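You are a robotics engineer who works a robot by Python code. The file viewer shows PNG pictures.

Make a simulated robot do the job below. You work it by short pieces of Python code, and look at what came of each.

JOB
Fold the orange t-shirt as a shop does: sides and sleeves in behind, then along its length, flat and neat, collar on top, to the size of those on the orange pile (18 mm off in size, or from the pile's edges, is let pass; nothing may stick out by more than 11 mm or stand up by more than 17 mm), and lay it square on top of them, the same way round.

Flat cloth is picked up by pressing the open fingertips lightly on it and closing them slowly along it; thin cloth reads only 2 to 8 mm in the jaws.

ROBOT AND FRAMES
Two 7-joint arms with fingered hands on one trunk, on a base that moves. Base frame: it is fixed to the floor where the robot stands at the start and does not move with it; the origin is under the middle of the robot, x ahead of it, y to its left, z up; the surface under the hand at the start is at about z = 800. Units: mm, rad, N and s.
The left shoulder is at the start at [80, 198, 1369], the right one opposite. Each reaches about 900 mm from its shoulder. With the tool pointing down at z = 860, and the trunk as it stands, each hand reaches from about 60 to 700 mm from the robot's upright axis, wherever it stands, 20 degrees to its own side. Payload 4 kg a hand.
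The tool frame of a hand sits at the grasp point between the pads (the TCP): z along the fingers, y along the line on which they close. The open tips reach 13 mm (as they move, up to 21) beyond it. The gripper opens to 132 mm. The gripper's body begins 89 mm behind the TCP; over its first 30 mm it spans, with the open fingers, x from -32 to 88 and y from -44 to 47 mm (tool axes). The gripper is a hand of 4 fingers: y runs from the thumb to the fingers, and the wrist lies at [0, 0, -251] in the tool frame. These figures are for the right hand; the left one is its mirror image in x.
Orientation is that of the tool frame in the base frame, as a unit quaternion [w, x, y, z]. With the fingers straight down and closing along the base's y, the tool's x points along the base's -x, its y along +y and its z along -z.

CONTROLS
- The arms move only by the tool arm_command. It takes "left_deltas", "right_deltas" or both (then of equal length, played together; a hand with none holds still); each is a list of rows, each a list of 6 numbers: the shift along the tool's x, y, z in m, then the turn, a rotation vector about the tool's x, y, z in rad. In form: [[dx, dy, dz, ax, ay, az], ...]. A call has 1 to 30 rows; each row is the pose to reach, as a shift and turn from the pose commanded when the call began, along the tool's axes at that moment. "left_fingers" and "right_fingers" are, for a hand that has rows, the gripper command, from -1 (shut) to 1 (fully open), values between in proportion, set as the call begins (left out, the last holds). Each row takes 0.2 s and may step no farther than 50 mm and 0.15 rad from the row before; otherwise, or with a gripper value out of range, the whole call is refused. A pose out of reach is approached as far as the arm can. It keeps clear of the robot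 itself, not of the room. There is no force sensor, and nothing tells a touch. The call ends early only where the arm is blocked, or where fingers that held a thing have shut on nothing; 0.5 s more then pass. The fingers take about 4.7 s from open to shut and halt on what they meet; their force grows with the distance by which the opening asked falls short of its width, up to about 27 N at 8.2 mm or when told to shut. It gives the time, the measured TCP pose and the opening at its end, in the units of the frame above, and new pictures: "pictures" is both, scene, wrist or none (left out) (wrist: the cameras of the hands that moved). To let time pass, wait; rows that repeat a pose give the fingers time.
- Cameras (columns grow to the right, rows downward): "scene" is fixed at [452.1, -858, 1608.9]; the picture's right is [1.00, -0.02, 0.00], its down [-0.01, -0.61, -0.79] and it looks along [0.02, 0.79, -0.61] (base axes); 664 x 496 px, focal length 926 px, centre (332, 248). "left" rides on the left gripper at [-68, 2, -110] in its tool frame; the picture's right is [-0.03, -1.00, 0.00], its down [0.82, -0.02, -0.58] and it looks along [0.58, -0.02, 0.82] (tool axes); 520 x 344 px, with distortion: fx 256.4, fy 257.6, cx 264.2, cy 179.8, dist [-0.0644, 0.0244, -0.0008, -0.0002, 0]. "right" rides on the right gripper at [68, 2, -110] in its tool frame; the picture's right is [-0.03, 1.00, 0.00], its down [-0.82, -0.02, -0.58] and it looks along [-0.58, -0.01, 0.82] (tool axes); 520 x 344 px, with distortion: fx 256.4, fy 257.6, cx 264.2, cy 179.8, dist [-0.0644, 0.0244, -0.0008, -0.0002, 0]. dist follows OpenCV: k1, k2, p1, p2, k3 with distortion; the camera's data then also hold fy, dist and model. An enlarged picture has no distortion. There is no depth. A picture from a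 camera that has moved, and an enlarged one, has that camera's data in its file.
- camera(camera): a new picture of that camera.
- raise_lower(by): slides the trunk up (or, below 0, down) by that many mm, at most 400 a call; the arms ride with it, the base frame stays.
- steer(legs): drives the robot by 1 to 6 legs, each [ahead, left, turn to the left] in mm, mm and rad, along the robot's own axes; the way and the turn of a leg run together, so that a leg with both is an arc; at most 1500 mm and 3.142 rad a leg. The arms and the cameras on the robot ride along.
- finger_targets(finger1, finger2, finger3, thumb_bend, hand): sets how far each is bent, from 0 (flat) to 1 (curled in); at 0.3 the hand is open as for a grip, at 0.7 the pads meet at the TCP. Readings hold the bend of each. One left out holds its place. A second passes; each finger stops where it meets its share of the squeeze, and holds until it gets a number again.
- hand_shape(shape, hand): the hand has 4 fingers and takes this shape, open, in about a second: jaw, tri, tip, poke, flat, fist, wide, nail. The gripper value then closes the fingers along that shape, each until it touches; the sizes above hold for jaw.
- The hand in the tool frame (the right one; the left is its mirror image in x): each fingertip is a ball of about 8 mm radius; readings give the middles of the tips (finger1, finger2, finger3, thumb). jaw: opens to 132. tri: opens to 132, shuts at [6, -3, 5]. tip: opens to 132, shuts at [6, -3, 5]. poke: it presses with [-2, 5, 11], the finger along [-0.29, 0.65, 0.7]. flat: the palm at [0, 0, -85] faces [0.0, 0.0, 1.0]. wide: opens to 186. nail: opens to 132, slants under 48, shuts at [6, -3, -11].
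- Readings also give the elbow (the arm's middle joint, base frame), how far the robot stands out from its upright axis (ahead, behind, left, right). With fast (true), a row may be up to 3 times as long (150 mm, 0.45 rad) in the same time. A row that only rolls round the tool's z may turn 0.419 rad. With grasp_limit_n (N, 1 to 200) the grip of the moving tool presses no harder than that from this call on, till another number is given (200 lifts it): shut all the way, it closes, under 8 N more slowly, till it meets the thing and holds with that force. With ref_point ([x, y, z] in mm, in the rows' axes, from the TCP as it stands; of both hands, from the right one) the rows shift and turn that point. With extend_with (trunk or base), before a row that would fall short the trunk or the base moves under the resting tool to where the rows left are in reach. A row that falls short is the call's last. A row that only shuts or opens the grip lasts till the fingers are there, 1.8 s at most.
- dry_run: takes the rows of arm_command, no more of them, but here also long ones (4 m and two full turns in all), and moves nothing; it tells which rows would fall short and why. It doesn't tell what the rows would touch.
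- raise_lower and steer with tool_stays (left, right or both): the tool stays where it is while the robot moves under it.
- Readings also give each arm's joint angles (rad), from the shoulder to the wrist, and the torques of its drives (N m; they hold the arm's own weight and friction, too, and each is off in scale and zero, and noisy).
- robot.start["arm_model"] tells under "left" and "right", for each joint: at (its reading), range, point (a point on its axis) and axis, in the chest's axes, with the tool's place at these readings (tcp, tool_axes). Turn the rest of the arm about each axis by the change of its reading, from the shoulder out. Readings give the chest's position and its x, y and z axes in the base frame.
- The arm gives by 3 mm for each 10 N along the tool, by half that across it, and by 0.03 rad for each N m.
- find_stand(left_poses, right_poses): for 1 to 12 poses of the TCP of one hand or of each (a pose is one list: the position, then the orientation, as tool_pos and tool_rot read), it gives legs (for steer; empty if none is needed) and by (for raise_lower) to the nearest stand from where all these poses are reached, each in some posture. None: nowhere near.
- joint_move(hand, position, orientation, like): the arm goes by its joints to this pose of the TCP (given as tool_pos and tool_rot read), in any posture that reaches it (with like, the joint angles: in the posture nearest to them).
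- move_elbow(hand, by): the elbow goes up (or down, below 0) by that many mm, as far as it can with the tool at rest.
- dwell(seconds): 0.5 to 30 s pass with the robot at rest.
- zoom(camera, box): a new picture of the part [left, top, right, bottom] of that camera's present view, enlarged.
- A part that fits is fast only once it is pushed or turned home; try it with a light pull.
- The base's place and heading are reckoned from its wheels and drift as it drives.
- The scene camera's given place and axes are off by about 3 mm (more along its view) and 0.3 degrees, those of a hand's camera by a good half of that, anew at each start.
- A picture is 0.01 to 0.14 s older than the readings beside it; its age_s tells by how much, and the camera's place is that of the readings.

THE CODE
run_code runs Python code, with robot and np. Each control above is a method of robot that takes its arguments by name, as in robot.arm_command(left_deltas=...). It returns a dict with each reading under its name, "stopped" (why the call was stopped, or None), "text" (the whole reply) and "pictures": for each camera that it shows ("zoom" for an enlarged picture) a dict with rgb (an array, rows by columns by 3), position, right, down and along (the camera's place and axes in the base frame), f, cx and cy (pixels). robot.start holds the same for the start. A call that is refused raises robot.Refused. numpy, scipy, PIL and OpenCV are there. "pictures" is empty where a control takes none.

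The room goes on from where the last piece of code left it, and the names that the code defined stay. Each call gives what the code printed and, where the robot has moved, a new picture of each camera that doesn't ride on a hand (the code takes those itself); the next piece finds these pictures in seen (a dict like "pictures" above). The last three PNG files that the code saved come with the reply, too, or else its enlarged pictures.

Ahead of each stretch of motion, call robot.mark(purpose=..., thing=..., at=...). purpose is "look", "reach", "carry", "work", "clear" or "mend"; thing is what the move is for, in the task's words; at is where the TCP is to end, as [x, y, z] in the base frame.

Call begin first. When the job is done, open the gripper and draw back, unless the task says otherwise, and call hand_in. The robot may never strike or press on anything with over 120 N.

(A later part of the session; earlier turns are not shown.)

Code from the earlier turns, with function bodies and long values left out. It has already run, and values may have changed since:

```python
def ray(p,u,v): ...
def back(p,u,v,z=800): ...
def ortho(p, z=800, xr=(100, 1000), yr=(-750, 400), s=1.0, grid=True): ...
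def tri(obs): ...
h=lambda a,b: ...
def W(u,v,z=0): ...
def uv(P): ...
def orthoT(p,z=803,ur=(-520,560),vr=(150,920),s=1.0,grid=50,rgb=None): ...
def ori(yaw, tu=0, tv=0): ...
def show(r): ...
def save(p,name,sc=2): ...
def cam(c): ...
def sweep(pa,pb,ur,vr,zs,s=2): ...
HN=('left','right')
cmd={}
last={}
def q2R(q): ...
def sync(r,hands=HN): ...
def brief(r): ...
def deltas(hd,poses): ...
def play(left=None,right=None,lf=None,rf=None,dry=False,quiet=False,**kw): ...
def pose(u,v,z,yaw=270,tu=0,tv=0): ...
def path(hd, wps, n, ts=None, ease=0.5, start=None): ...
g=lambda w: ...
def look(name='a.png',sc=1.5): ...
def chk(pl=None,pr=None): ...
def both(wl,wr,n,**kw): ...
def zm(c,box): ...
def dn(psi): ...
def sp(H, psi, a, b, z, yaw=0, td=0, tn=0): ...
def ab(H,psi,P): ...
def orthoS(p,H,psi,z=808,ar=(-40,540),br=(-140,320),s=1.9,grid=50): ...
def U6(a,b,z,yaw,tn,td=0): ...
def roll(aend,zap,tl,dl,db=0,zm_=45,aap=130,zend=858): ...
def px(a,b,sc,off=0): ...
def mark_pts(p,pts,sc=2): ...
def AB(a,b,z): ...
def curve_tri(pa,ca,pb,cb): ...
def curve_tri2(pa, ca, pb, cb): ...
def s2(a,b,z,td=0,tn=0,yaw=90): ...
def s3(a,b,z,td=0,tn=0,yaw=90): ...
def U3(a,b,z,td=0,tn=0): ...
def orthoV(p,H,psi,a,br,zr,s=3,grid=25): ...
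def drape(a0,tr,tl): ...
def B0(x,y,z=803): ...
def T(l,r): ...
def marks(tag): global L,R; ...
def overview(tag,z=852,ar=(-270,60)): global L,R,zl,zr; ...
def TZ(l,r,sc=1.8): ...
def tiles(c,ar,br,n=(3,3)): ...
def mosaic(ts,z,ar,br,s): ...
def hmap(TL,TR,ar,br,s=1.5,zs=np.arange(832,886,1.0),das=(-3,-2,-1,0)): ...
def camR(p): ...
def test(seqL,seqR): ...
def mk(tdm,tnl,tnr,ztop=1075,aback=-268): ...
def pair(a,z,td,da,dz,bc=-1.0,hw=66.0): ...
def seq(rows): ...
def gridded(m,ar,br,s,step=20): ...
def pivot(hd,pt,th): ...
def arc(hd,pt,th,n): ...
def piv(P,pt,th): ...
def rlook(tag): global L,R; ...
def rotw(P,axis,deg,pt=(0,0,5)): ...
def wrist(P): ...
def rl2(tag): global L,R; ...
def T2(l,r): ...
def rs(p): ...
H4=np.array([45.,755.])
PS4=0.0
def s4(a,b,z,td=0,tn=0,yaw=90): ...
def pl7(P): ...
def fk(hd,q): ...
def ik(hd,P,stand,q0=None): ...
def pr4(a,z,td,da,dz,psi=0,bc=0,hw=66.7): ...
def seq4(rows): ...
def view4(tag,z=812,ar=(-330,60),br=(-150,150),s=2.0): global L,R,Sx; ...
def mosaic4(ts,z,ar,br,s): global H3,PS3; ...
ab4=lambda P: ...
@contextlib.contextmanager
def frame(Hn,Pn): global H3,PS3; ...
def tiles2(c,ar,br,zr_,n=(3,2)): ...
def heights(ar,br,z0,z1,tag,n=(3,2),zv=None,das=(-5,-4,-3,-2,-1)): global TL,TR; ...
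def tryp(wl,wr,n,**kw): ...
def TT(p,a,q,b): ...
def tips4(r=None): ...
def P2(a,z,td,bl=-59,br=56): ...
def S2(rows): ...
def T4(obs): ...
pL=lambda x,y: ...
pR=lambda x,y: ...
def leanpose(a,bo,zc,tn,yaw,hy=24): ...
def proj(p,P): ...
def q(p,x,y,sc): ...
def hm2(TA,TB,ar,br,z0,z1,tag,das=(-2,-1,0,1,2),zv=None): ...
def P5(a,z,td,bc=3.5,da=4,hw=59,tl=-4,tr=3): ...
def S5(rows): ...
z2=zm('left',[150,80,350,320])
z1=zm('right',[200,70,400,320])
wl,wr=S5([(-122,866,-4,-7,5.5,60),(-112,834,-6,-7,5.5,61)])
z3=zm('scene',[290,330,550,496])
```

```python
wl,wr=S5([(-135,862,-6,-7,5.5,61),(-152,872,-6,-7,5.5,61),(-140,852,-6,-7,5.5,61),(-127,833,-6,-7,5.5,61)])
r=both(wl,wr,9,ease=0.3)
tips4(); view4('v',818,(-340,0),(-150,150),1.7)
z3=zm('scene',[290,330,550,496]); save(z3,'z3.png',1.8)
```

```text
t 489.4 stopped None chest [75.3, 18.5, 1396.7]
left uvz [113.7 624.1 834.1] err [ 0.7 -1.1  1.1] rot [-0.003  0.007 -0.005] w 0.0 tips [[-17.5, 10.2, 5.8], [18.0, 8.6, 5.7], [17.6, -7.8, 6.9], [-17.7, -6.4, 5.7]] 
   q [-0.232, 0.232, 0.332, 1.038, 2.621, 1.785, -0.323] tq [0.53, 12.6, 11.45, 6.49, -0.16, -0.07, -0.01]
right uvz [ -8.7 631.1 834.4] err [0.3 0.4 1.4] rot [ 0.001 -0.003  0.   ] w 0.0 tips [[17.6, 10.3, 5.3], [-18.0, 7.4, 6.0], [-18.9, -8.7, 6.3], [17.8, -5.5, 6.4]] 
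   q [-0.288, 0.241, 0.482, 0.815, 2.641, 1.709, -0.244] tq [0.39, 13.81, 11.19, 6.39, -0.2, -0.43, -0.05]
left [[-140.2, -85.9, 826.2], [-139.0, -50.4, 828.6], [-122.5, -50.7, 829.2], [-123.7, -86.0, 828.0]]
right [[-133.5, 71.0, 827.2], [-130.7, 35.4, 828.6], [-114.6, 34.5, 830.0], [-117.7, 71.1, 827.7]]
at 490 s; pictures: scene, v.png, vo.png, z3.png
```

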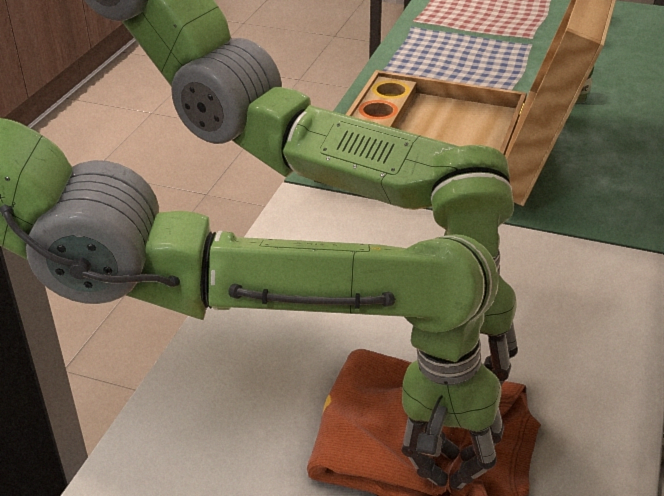

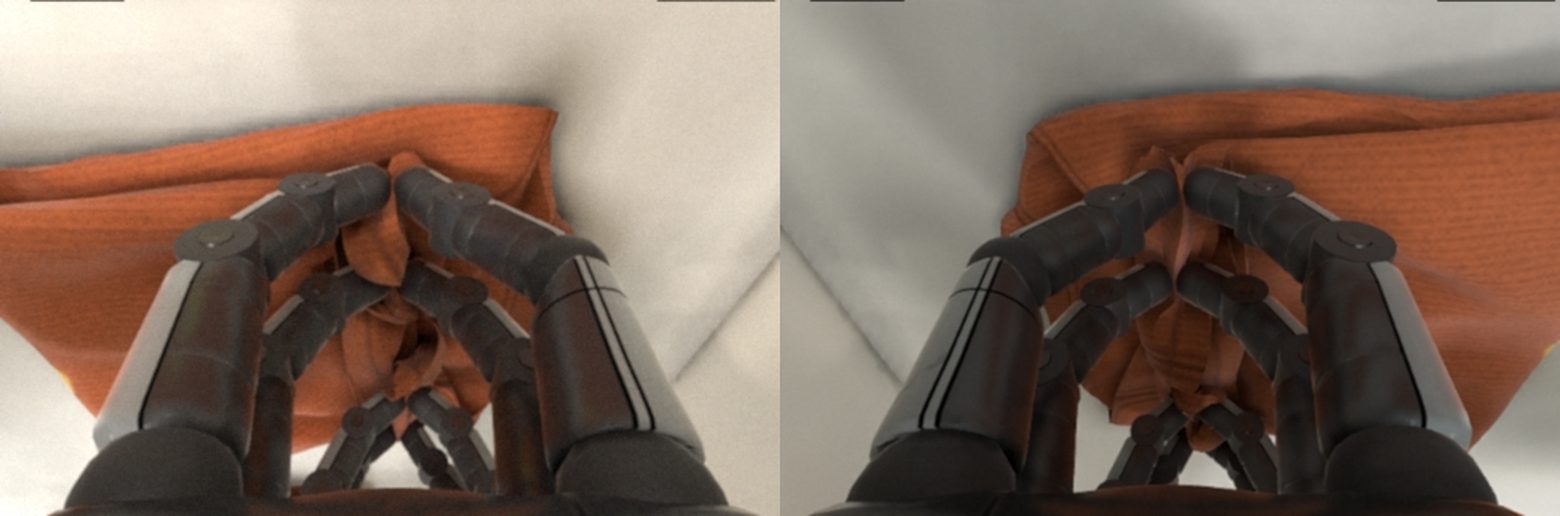

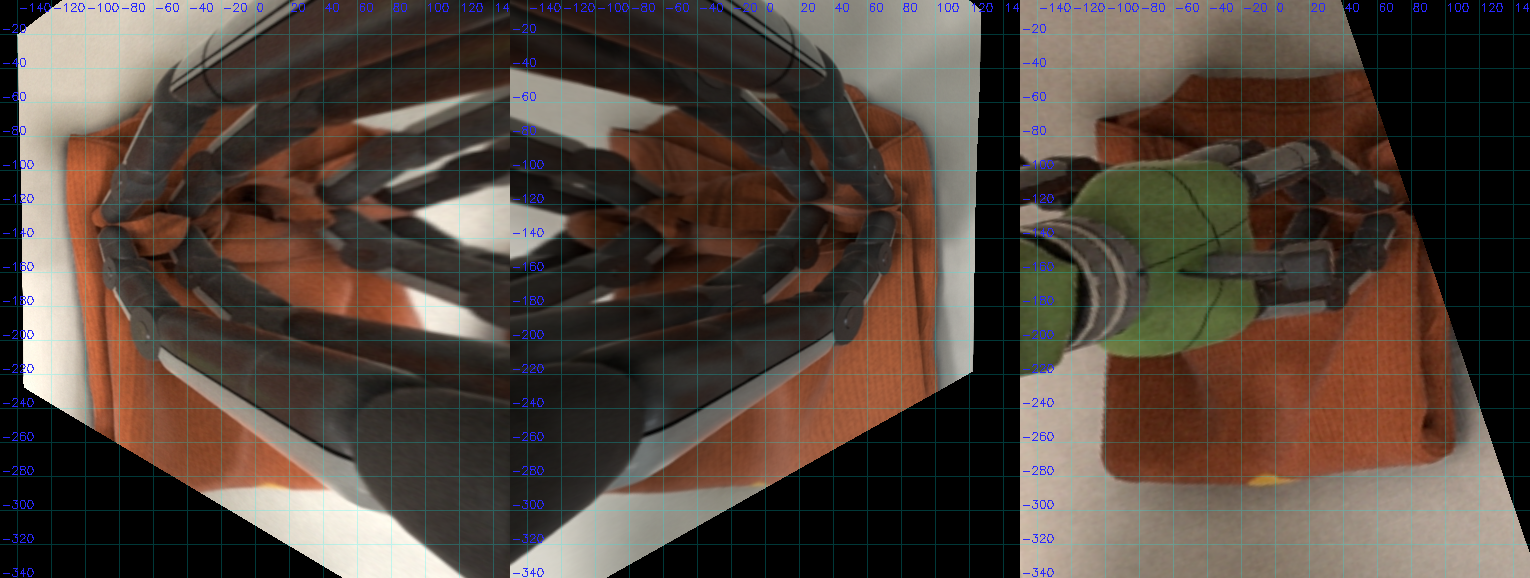

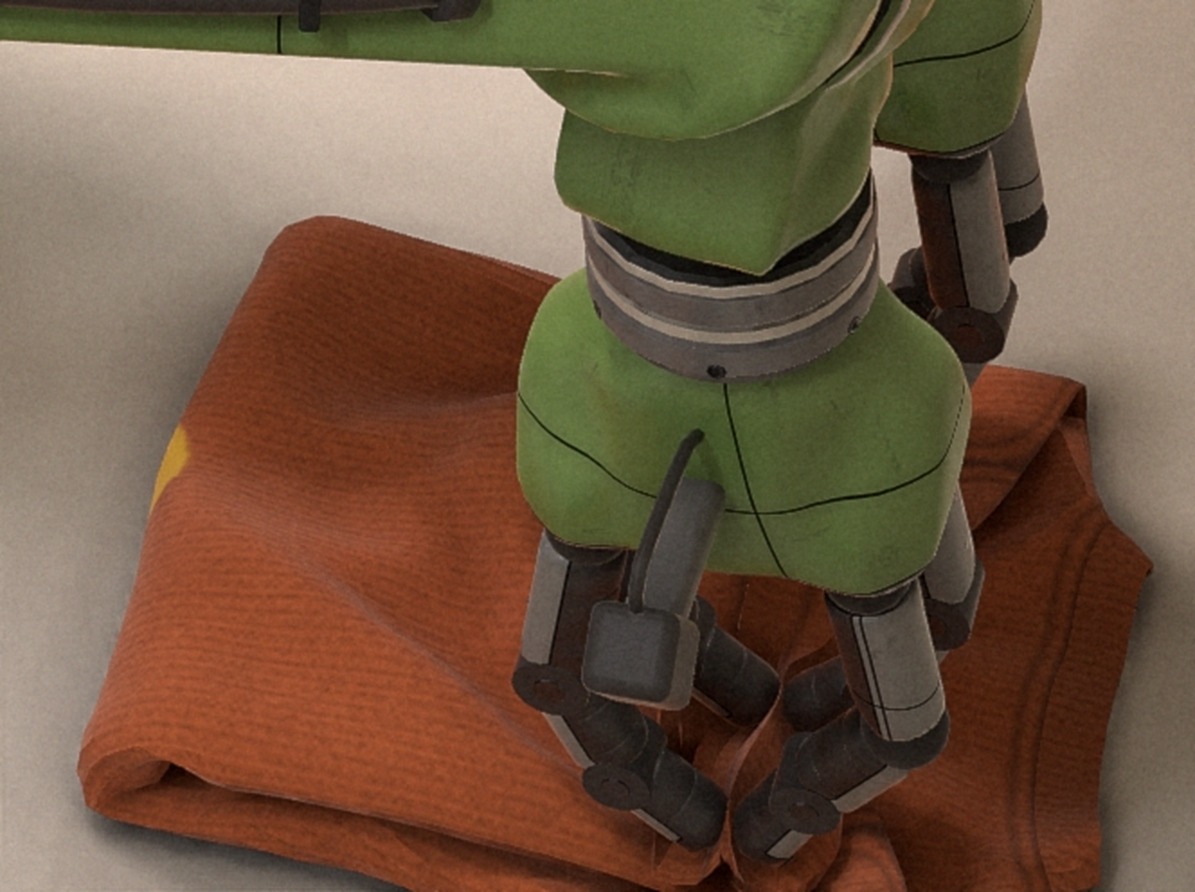

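```python
wl,wr=S5([(-114,837,-6,-7,5.5,61)])
r=both(wl,wr,3,ease=0.3)
robot.mark(purpose='clear',thing='orange t-shirt: hem',at=s4(-75,54,880)[0].round().tolist())
wl,wr=S5([(-110,836,-7,-7,5.5,61),(-96,833,-9,-7,5.5,61),(-76,832,-11,-7,5.5,61)])
r=both(wl,wr,10,ts=[3,6,10],ease=0,lf=g(16),rf=g(16))
tips4(); view4('v',818,(-340,0),(-150,150),1.7)
```

```text
t 490.5 stopped None chest [75.9, 18.3, 1396.6]
left uvz [114.4 638.3 838.1] err [1.4 0.  1.1] rot [-0.006  0.008 -0.003] w 0.0 tips [[-17.5, 10.2, 5.8], [18.0, 8.6, 5.7], [17.6, -7.8, 6.9], [-17.7, -6.4, 5.7]] 
   q [-0.225, 0.286, 0.316, 0.993, 2.627, 1.775, -0.325] tq [0.88, 13.44, 11.96, 6.63, -0.12, -0.04, -0.07]
right uvz [ -8.5 643.8 837.6] err [0.5 0.1 0.6] rot [ 0.001 -0.003  0.003] w 0.0 tips [[17.6, 10.3, 5.3], [-18.0, 7.4, 6.0], [-18.9, -8.7, 6.3], [17.8, -5.5, 6.4]] 
   q [-0.281, 0.298, 0.456, 0.773, 2.648, 1.693, -0.244] tq [-0.05, 14.63, 12.62, 7.23, -0.27, -0.19, 0.02]
t 492.9 stopped None chest [76.0, 18.2, 1396.6]
left uvz [114.  675.8 833.3] err [ 1.  -0.5  1.3] rot [-0.003  0.01  -0.003] w 17.2 tips [[-17.5, 16.2, 5.4], [17.3, 15.9, 5.3], [18.0, -16.2, 5.0], [-18.1, -16.4, 5.0]] 
   q [-0.22, 0.382, 0.243, 0.918, 2.684, 1.595, -0.255] tq [0.66, 14.21, 12.13, 6.7, -0.16, -0.03, -0.08]
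right uvz [ -8.6 682.3 832.6] err [0.4 0.5 0.6] rot [0.007 0.001 0.005] w 16.0 tips [[18.3, 14.8, 4.9], [-17.7, 15.7, 5.1], [-18.0, -17.5, 4.5], [18.3, -16.4, 4.6]] 
   q [-0.271, 0.417, 0.351, 0.702, 2.704, 1.515, -0.183] tq [-0.01, 15.17, 12.33, 7.04, -0.18, -0.42, 0.0]
left [[-93.9, -86.1, 823.8], [-94.0, -51.4, 826.1], [-62.6, -50.8, 832.6], [-62.0, -86.8, 830.5]]
right [[-86.2, 71.6, 824.1], [-87.4, 35.6, 825.7], [-54.9, 35.3, 832.4], [-55.6, 71.6, 830.1]]
at 493 s; pictures: scene, v.png, vo.png
```

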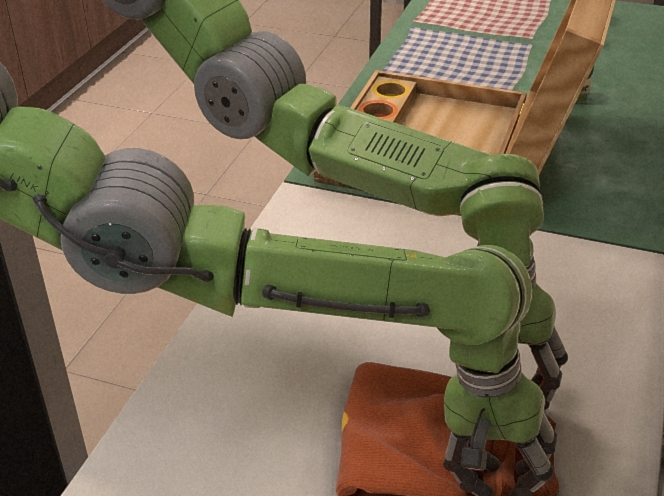

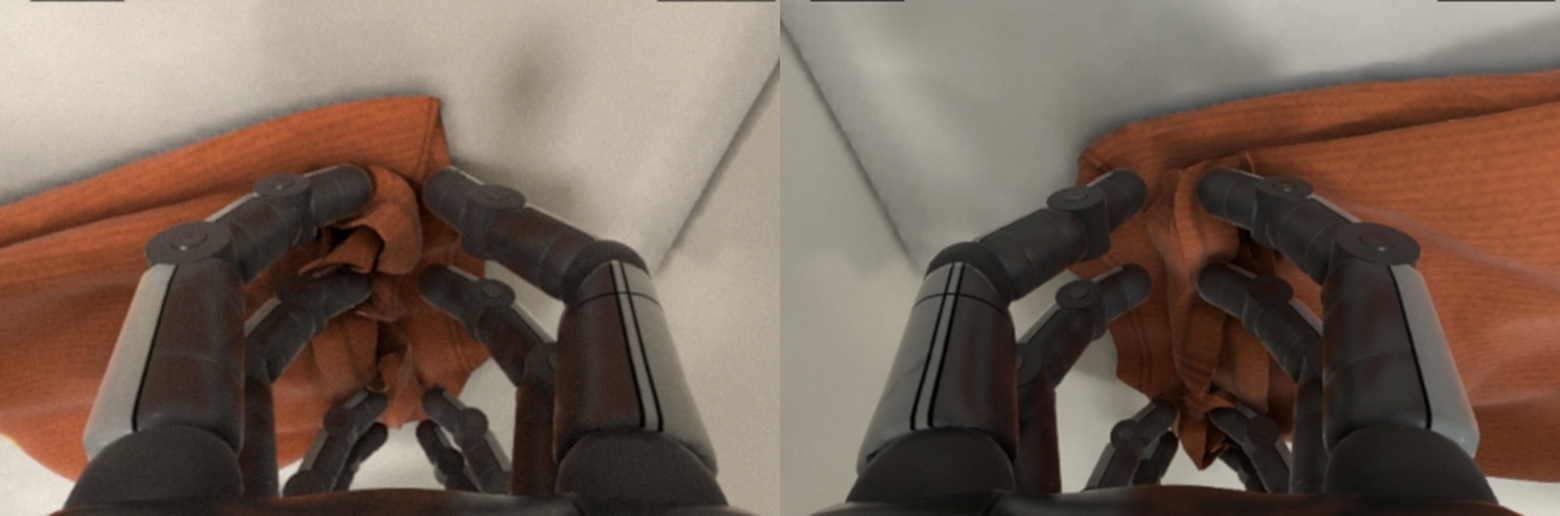

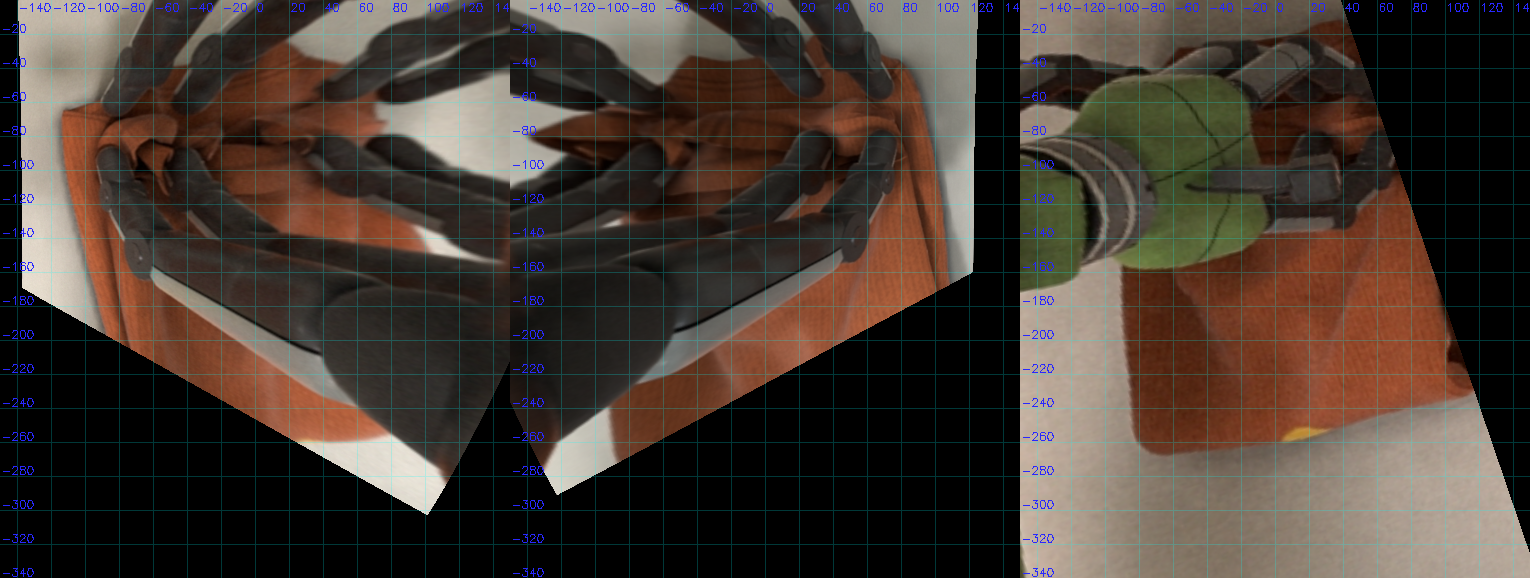

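```python
robot.mark(purpose='clear',thing='orange t-shirt: hem',at=s4(-105,58,930)[0].round().tolist())
wl,wr=S5([(-75,862,-11,-7,5.5,61),(-100,930,-9,-3,8,64)])
r=both(wl,wr,12,ts=[4,12],ease=0.3,lf=g(80),rf=g(80))
tips4(); view4('v',820,(-300,20),(-150,150),1.8)
z3=zm('scene',[320,330,590,496]); save(z3,'z3.png',1.8)
```

```text
t 495.8 stopped None chest [75.7, 18.3, 1396.6]
left uvz [112.4 649.8 930.6] err [ 0.4 -1.2  0.6] rot [-0.007  0.004 -0.   ] w 78.8 tips [[-17.4, 48.2, 5.0], [17.7, 48.4, 4.9], [18.2, -48.0, 5.4], [-18.2, -47.8, 5.3]] 
   q [-0.229, 0.211, 0.513, 1.126, 2.471, 2.059, -0.456] tq [0.66, 14.48, 12.15, 6.45, -0.01, -0.11, -0.07]
right uvz [-15.3 659.2 930.3] err [0.7 0.2 0.3] rot [ 0.001 -0.     0.001] w 79.7 tips [[18.2, 46.8, 5.4], [-17.7, 47.8, 5.4], [-18.2, -48.5, 5.6], [18.4, -47.5, 6.3]] 
   q [-0.267, 0.209, 0.672, 0.894, 2.51, 1.962, -0.382] tq [-0.44, 14.84, 13.53, 7.56, -0.15, -0.15, 0.03]
left [[-151.8, -84.2, 916.7], [-152.2, -49.2, 919.0], [-57.0, -49.2, 934.3], [-57.0, -85.5, 932.0]]
right [[-141.1, 78.0, 916.8], [-142.3, 42.2, 918.5], [-47.1, 42.0, 933.3], [-47.8, 78.5, 930.5]]
at 496 s; pictures: scene, v.png, vo.png, z3.png
```

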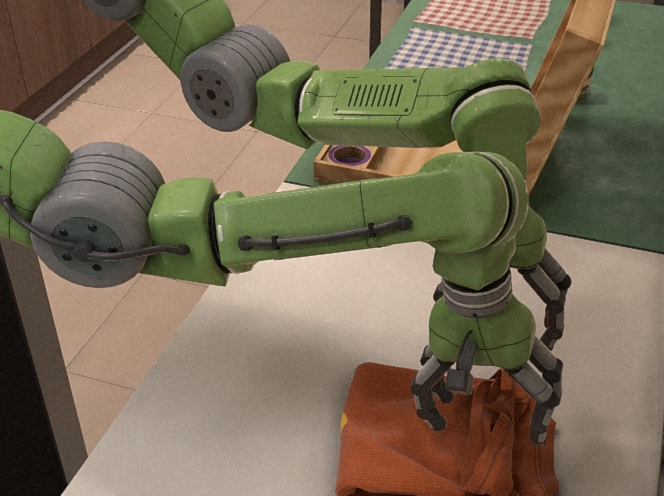

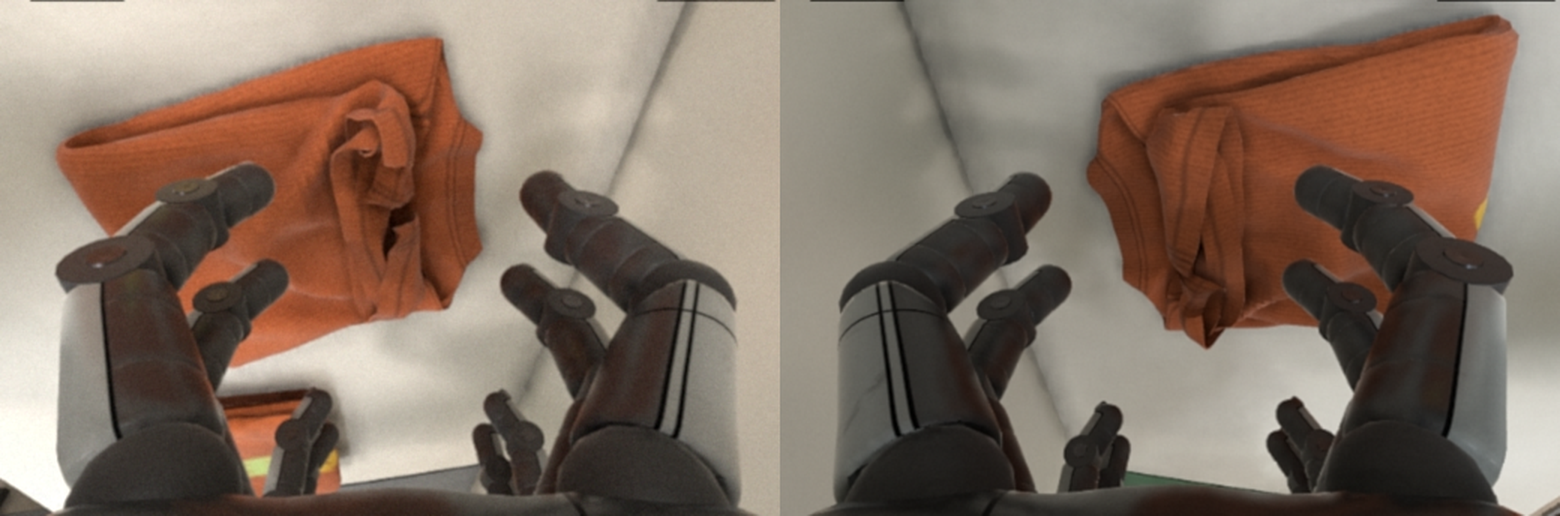

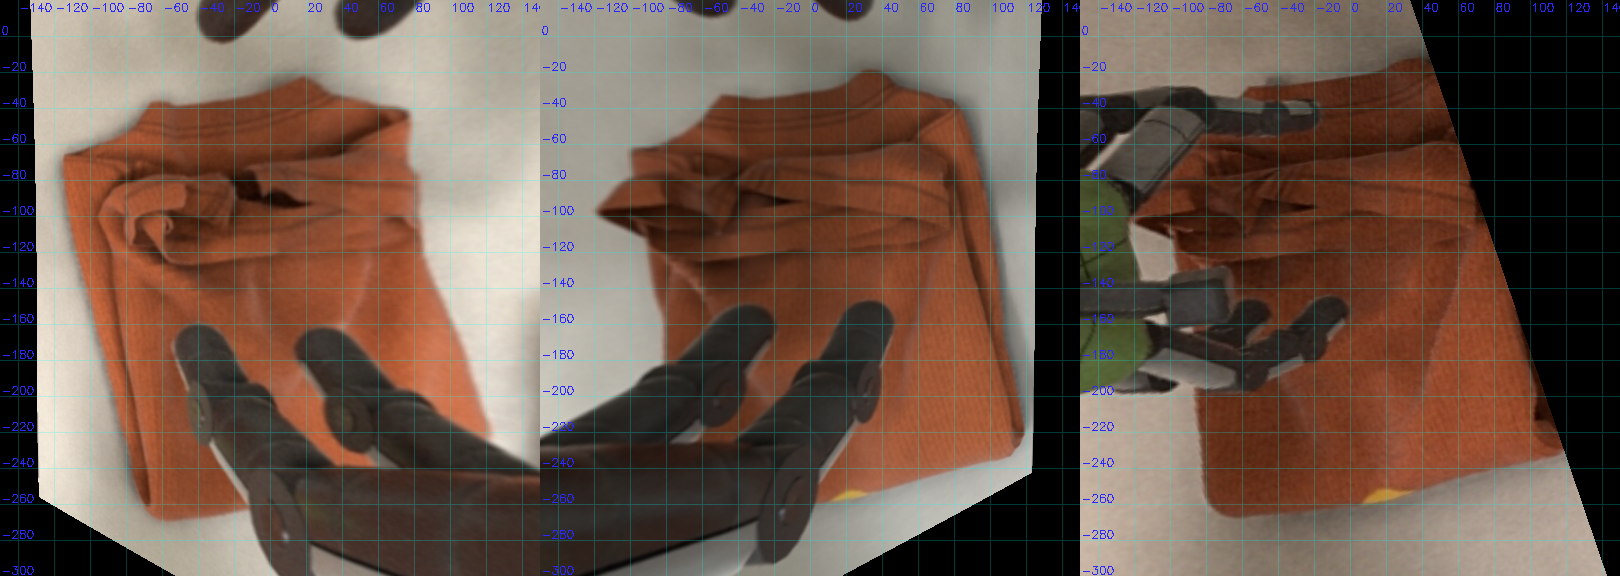

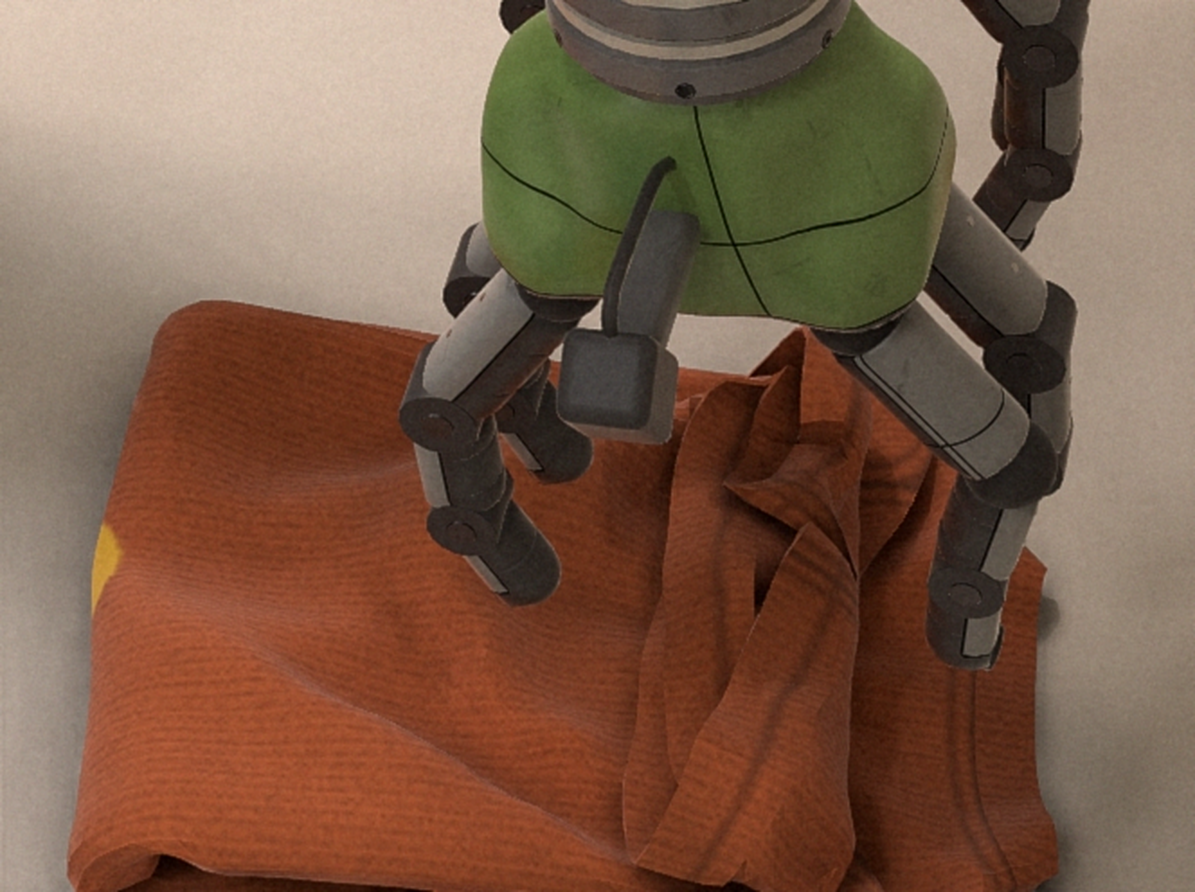

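```python
z2=zm('left',[190,30,330,150]); save(z2,'z2.png',2)
z1=zm('right',[220,50,340,240]); save(z1,'z1.png',2)
with frame(H4,PS4):
    Hf,Cf=heights((-160,0),(-125,110),800,865,'h',zv=830,das=(-5,-4,-3,-2,-1,0))
```

```text
da scores [0.292, 0.33, 0.368, 0.399, 0.362, 0.341]
at 496 s; pictures: z1.png, hm.png, hh.png
```

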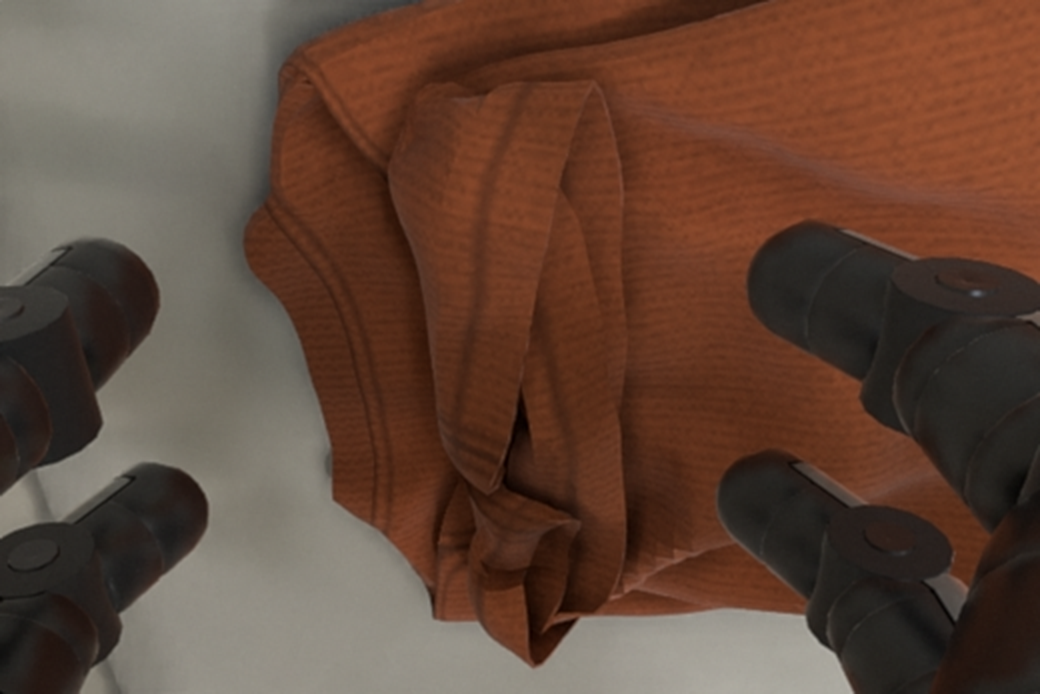

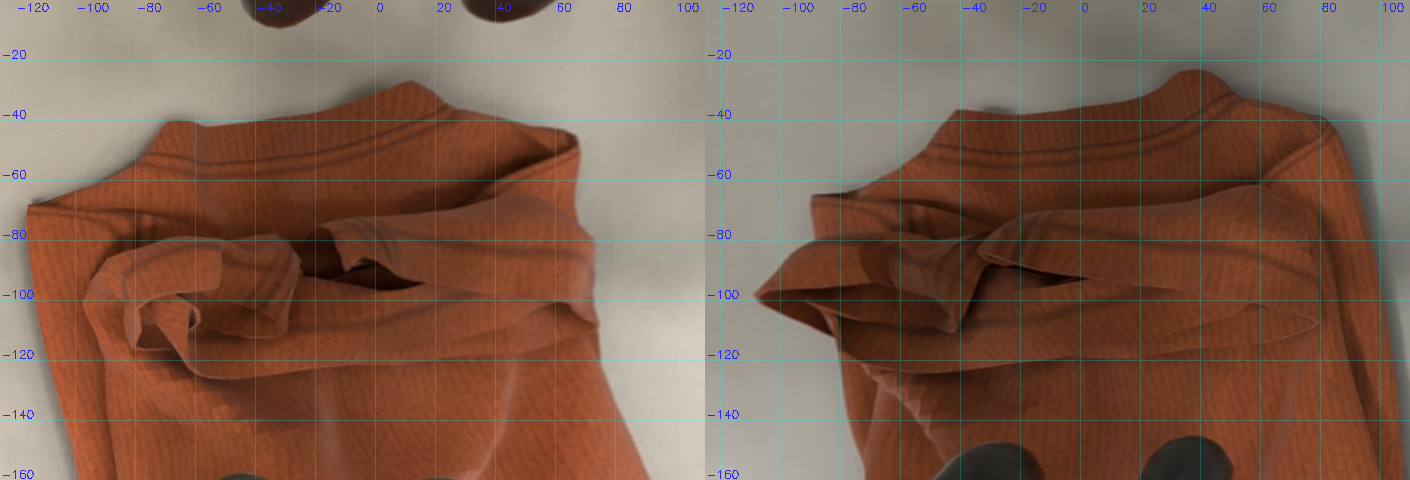

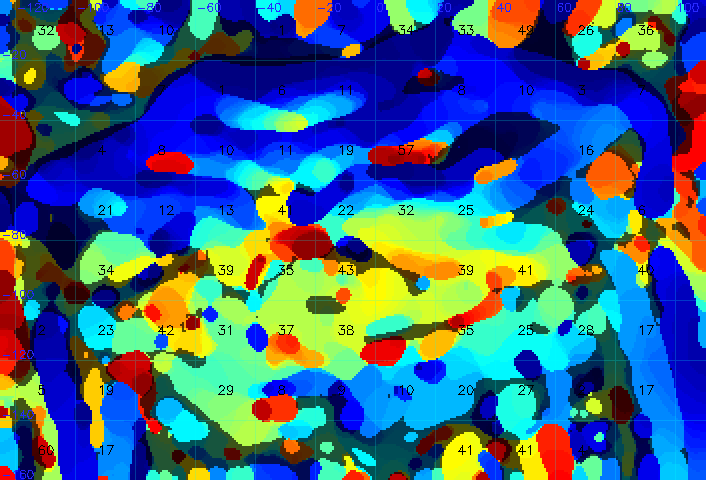

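View z2.png

```text
The path z2.png is not an absolute path, it should start with `/`. Maybe you meant /z2.png?
```

```python
z2=zm('left',[195,35,315,220]); save(z2,'z2.png',2.2)
z5=zm('left',[205,40,295,140]); save(z5,'z5.png',2)
```

```text
at 496 s; pictures: z2.png, z5.png
```

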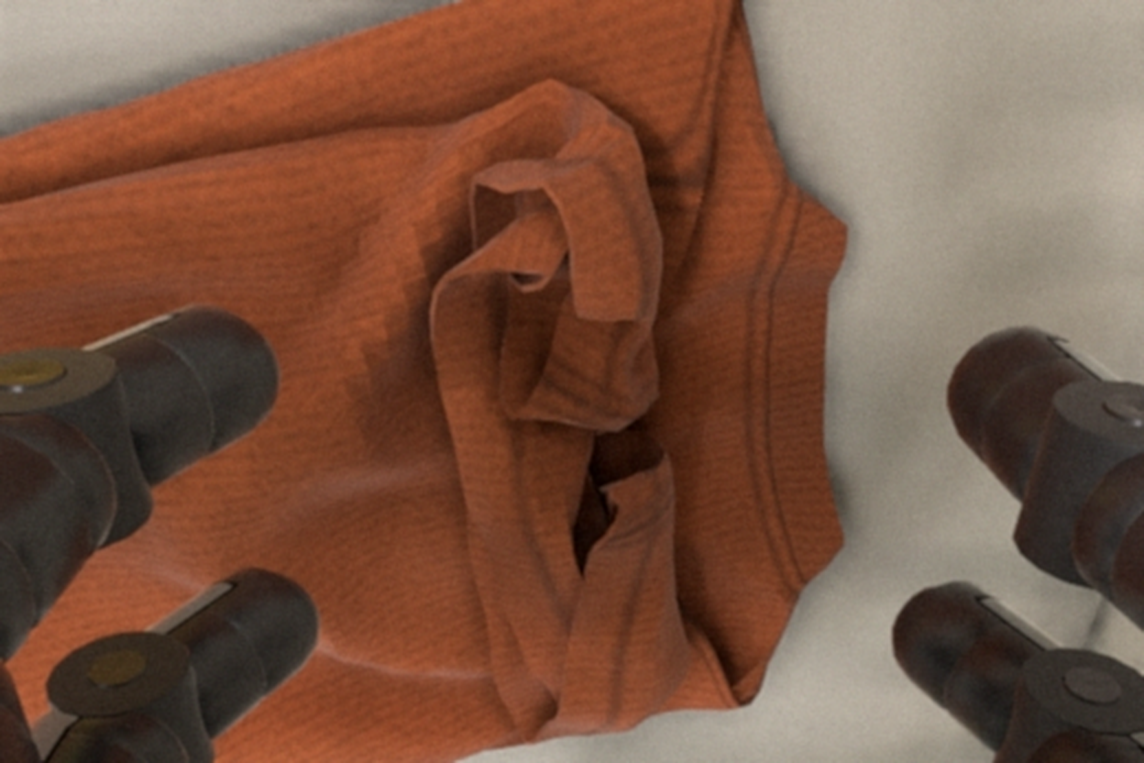

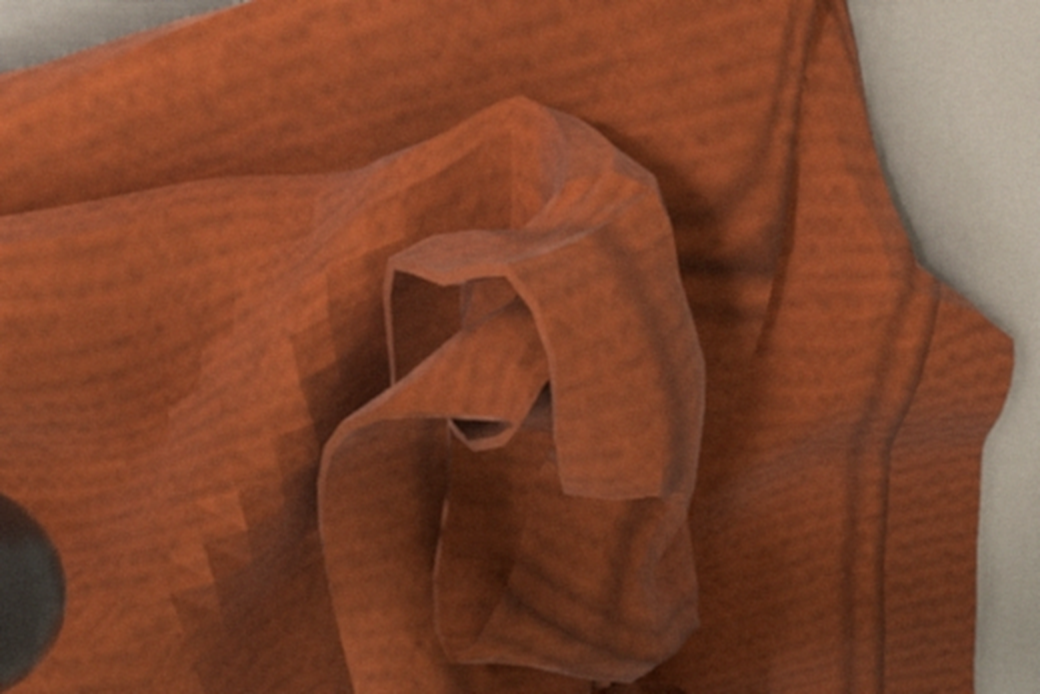

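```python
N0=np.array([-25,-17.5]); RT=10.0
def sh(s,t,z,td=0,tn=0,dy=0):
    r_=np.radians(RT); d=np.array([np.cos(r_),-np.sin(r_)]); n=np.array([np.sin(r_),np.cos(r_)])
    p=N0+s*d+t*n; l=td*d+tn*n
    return s4(p[0],p[1],z,l[0],l[1],yaw=90+RT+dy)
def st(P):
    r_=np.radians(RT); q_=ab4(P); v=q_[:2]-N0
    return np.array([v@[np.cos(r_),-np.sin(r_)],v@[np.sin(r_),np.cos(r_)],q_[2]])
def tipsS(r=None):
    r=r or last
    for hd in HN:
        P=np.array(r[hd+'_tool_pos']); R_=q2R(r[hd+'_tool_rot'])
        print(hd,'s,t,z',[st(P+R_@np.array(t)).round(1).tolist() for t in r[hd+'_fingertips']],'errz',round(P[2]-cmd[hd][0][2],1),r[hd+'_bend'])
robot.mark(purpose='mend',thing='orange t-shirt: set the length of the fold',at=sh(-81,56,820)[0].round().tolist())
wl=[sh(-81,-61,880,0,-3.5),sh(-81,-61,835,2.7,-3.5)]; wr=[sh(-82,57,880,0,3.5),sh(-82,57,835,2.7,3.5)]
r=both(wl,wr,8)
tipsS(); L,R=look('a.png',1.6)
```

```text
t 498.4 stopped None chest [76.7, 18.0, 1396.6]
left uvz [109.5 639.5 835.5] err [ 1.  -0.1  0.5] rot [-0.009  0.01   0.002] w 78.8 tips [[-17.4, 48.2, 5.0], [17.7, 48.4, 4.9], [18.2, -48.0, 5.4], [-18.2, -47.8, 5.3]] 
   q [-0.22, 0.463, 0.237, 0.815, 2.62, 1.848, -0.183] tq [0.42, 15.32, 12.27, 6.7, -0.01, 0.15, -0.05]
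right uvz [ -7.5 660.5 835.2] err [0.3 1.4 0.2] rot [-0.002 -0.004  0.002] w 79.8 tips [[18.2, 46.8, 5.4], [-17.7, 47.8, 5.4], [-18.2, -48.5, 5.6], [18.4, -47.5, 6.3]] 
   q [-0.257, 0.667, 0.222, 0.473, 2.695, 1.677, -0.447] tq [-0.28, 17.99, 12.97, 6.94, -0.07, 0.04, -0.01]
left s,t,z [[-129.3, -79.1, 831.4], [-129.4, -44.0, 833.3], [-33.1, -43.6, 829.3], [-33.4, -79.9, 827.5]] errz 0.5 [0.46, 0.46, 0.46, 0.47]
right s,t,z [[-127.5, 74.9, 830.9], [-128.6, 39.1, 833.0], [-32.4, 38.2, 828.4], [-33.4, 74.8, 825.7]] errz 0.2 [0.46, 0.46, 0.46, 0.46]
at 498 s; pictures: scene, a.png
```

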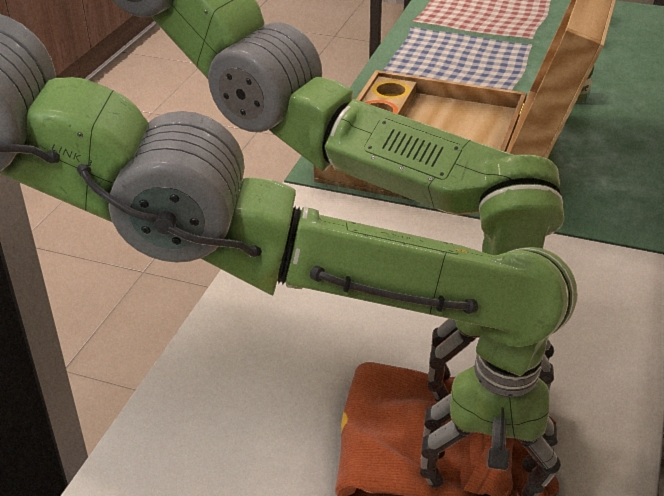

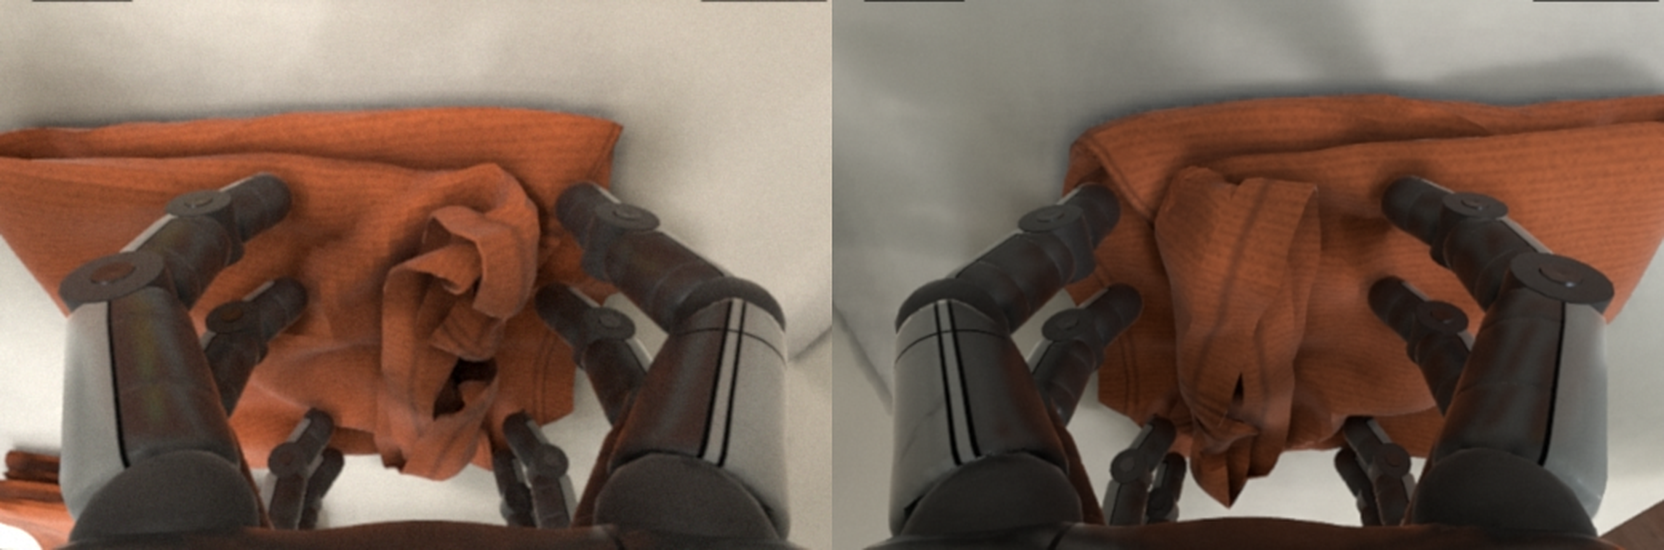

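```python
r=both([sh(-81,-61,820.6,2.7,-3.5)],[sh(-82,57,820.6,2.7,3.5)],3)
tipsS(); L,R=look('a.png',1.6)
```

```text
t 499.7 stopped None chest [76.3, 18.2, 1396.6]
left uvz [109.7 638.9 822.1] err [ 1.2 -0.7  1.5] rot [-0.004  0.01   0.002] w 79.2 tips [[-17.4, 48.2, 5.0], [17.7, 48.4, 4.9], [18.2, -48.0, 5.4], [-18.2, -47.8, 5.3]] 
   q [-0.22, 0.496, 0.195, 0.775, 2.649, 1.787, -0.159] tq [0.7, 15.33, 11.16, 5.72, -0.05, 0.02, -0.08]
right uvz [ -7.2 660.6 821.6] err [0.7 1.5 1. ] rot [-0.002 -0.004  0.002] w 81.1 tips [[18.2, 48.0, 6.4], [-17.7, 47.8, 5.4], [-18.2, -48.5, 5.6], [18.4, -47.5, 6.3]] 
   q [-0.257, 0.744, 0.126, 0.424, 2.731, 1.592, -0.414] tq [0.17, 17.51, 10.99, 5.32, -0.13, -0.12, 0.01]
left s,t,z [[-129.9, -79.5, 818.2], [-130.1, -44.4, 820.1], [-33.7, -43.9, 815.7], [-34.0, -80.2, 813.9]] errz 1.5 [0.46, 0.46, 0.46, 0.46]
right s,t,z [[-128.7, 74.5, 816.4], [-128.5, 38.8, 819.4], [-32.3, 38.0, 814.8], [-33.2, 74.5, 812.1]] errz 1.0 [0.46, 0.46, 0.46, 0.46]
at 500 s; pictures: scene, a.png
```

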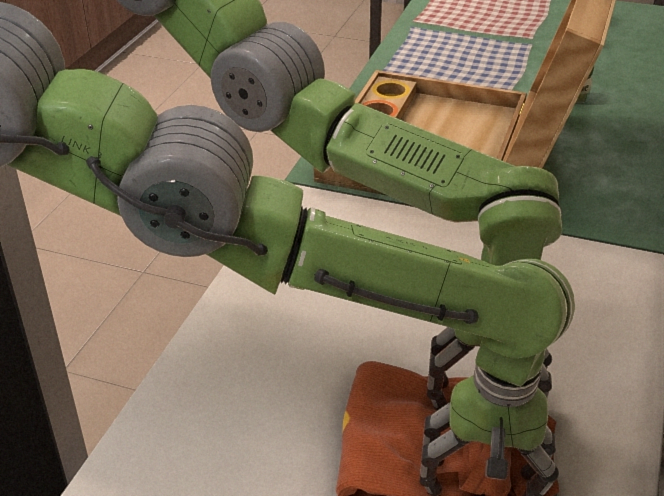

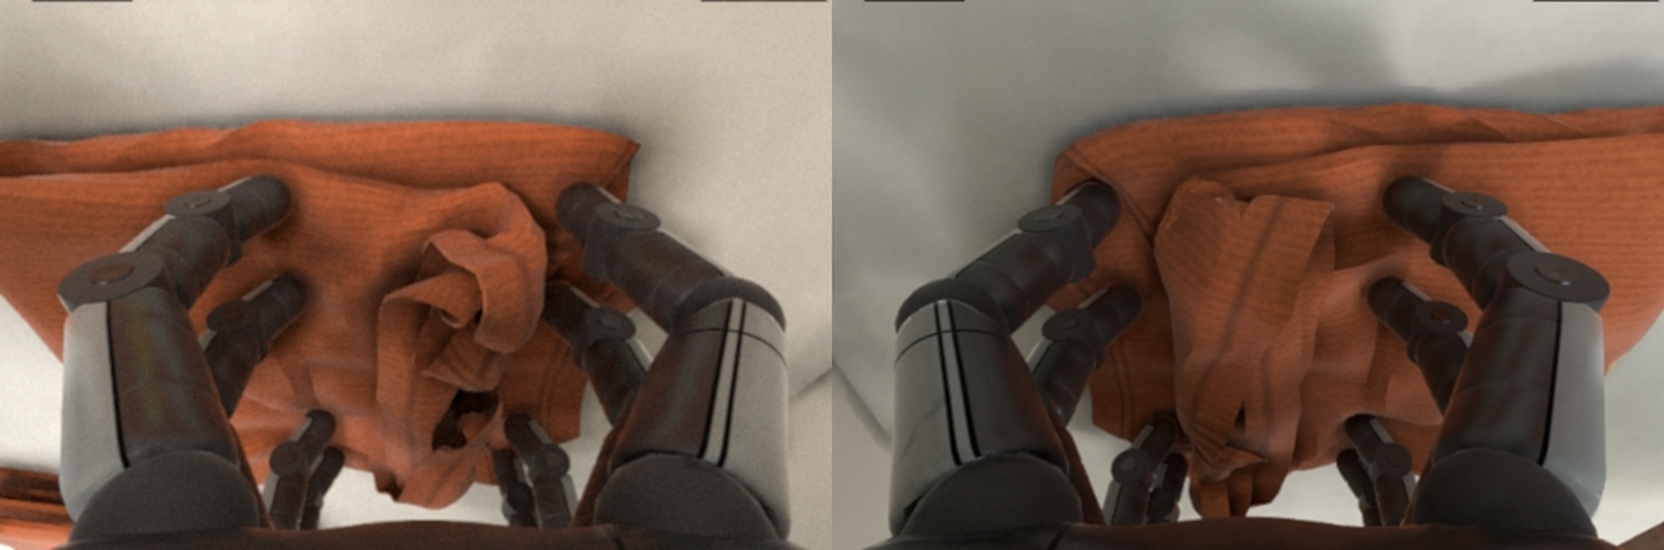

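```python
r=both([sh(-81,-61,820.2,3.6,-3.5)],[sh(-82,57,820.5,3.1,3.5)],1)
for hd in HN:
    r=robot.finger_targets(finger1=0.31,finger2=0.31,hand=hd); last.update(r)
tipsS(); view4('v',820,(-300,20),(-150,150),1.8)
```

```text
t 500.6 stopped None chest [76.3, 18.3, 1394.2]
left uvz [109.2 639.  821.7] err [ 0.7 -0.7  1.5] rot [-0.002  0.007  0.004] w 80.2 tips [[-17.4, 48.2, 5.0], [17.7, 48.4, 4.9], [18.2, -48.0, 5.4], [-18.2, -47.8, 5.3]] 
   q [-0.216, 0.515, 0.19, 0.756, 2.653, 1.799, -0.168] tq [0.2, 14.92, 11.16, 6.16, 0.06, 0.0, -0.05]
right uvz [ -7.2 660.9 821.4] err [0.7 1.8 0.9] rot [-0.001 -0.003  0.   ] w 81.1 tips [[18.2, 48.0, 6.4], [-17.7, 47.8, 5.4], [-18.2, -48.5, 5.6], [18.4, -47.5, 6.3]] 
   q [-0.257, 0.757, 0.117, 0.417, 2.73, 1.599, -0.417] tq [0.18, 16.7, 10.87, 5.86, -0.08, -0.25, 0.01]
left s,t,z [[-143.5, -79.6, 817.6], [-141.8, -43.8, 819.9], [-33.7, -43.3, 814.2], [-34.1, -79.6, 812.3]] errz 1.2 [0.38, 0.39, 0.46, 0.44]
right s,t,z [[-137.8, 75.6, 817.1], [-137.2, 40.1, 819.5], [-32.3, 38.4, 813.9], [-33.3, 75.0, 811.2]] errz 0.7 [0.4, 0.4, 0.46, 0.44]
at 505 s; pictures: scene, v.png, vo.png
```

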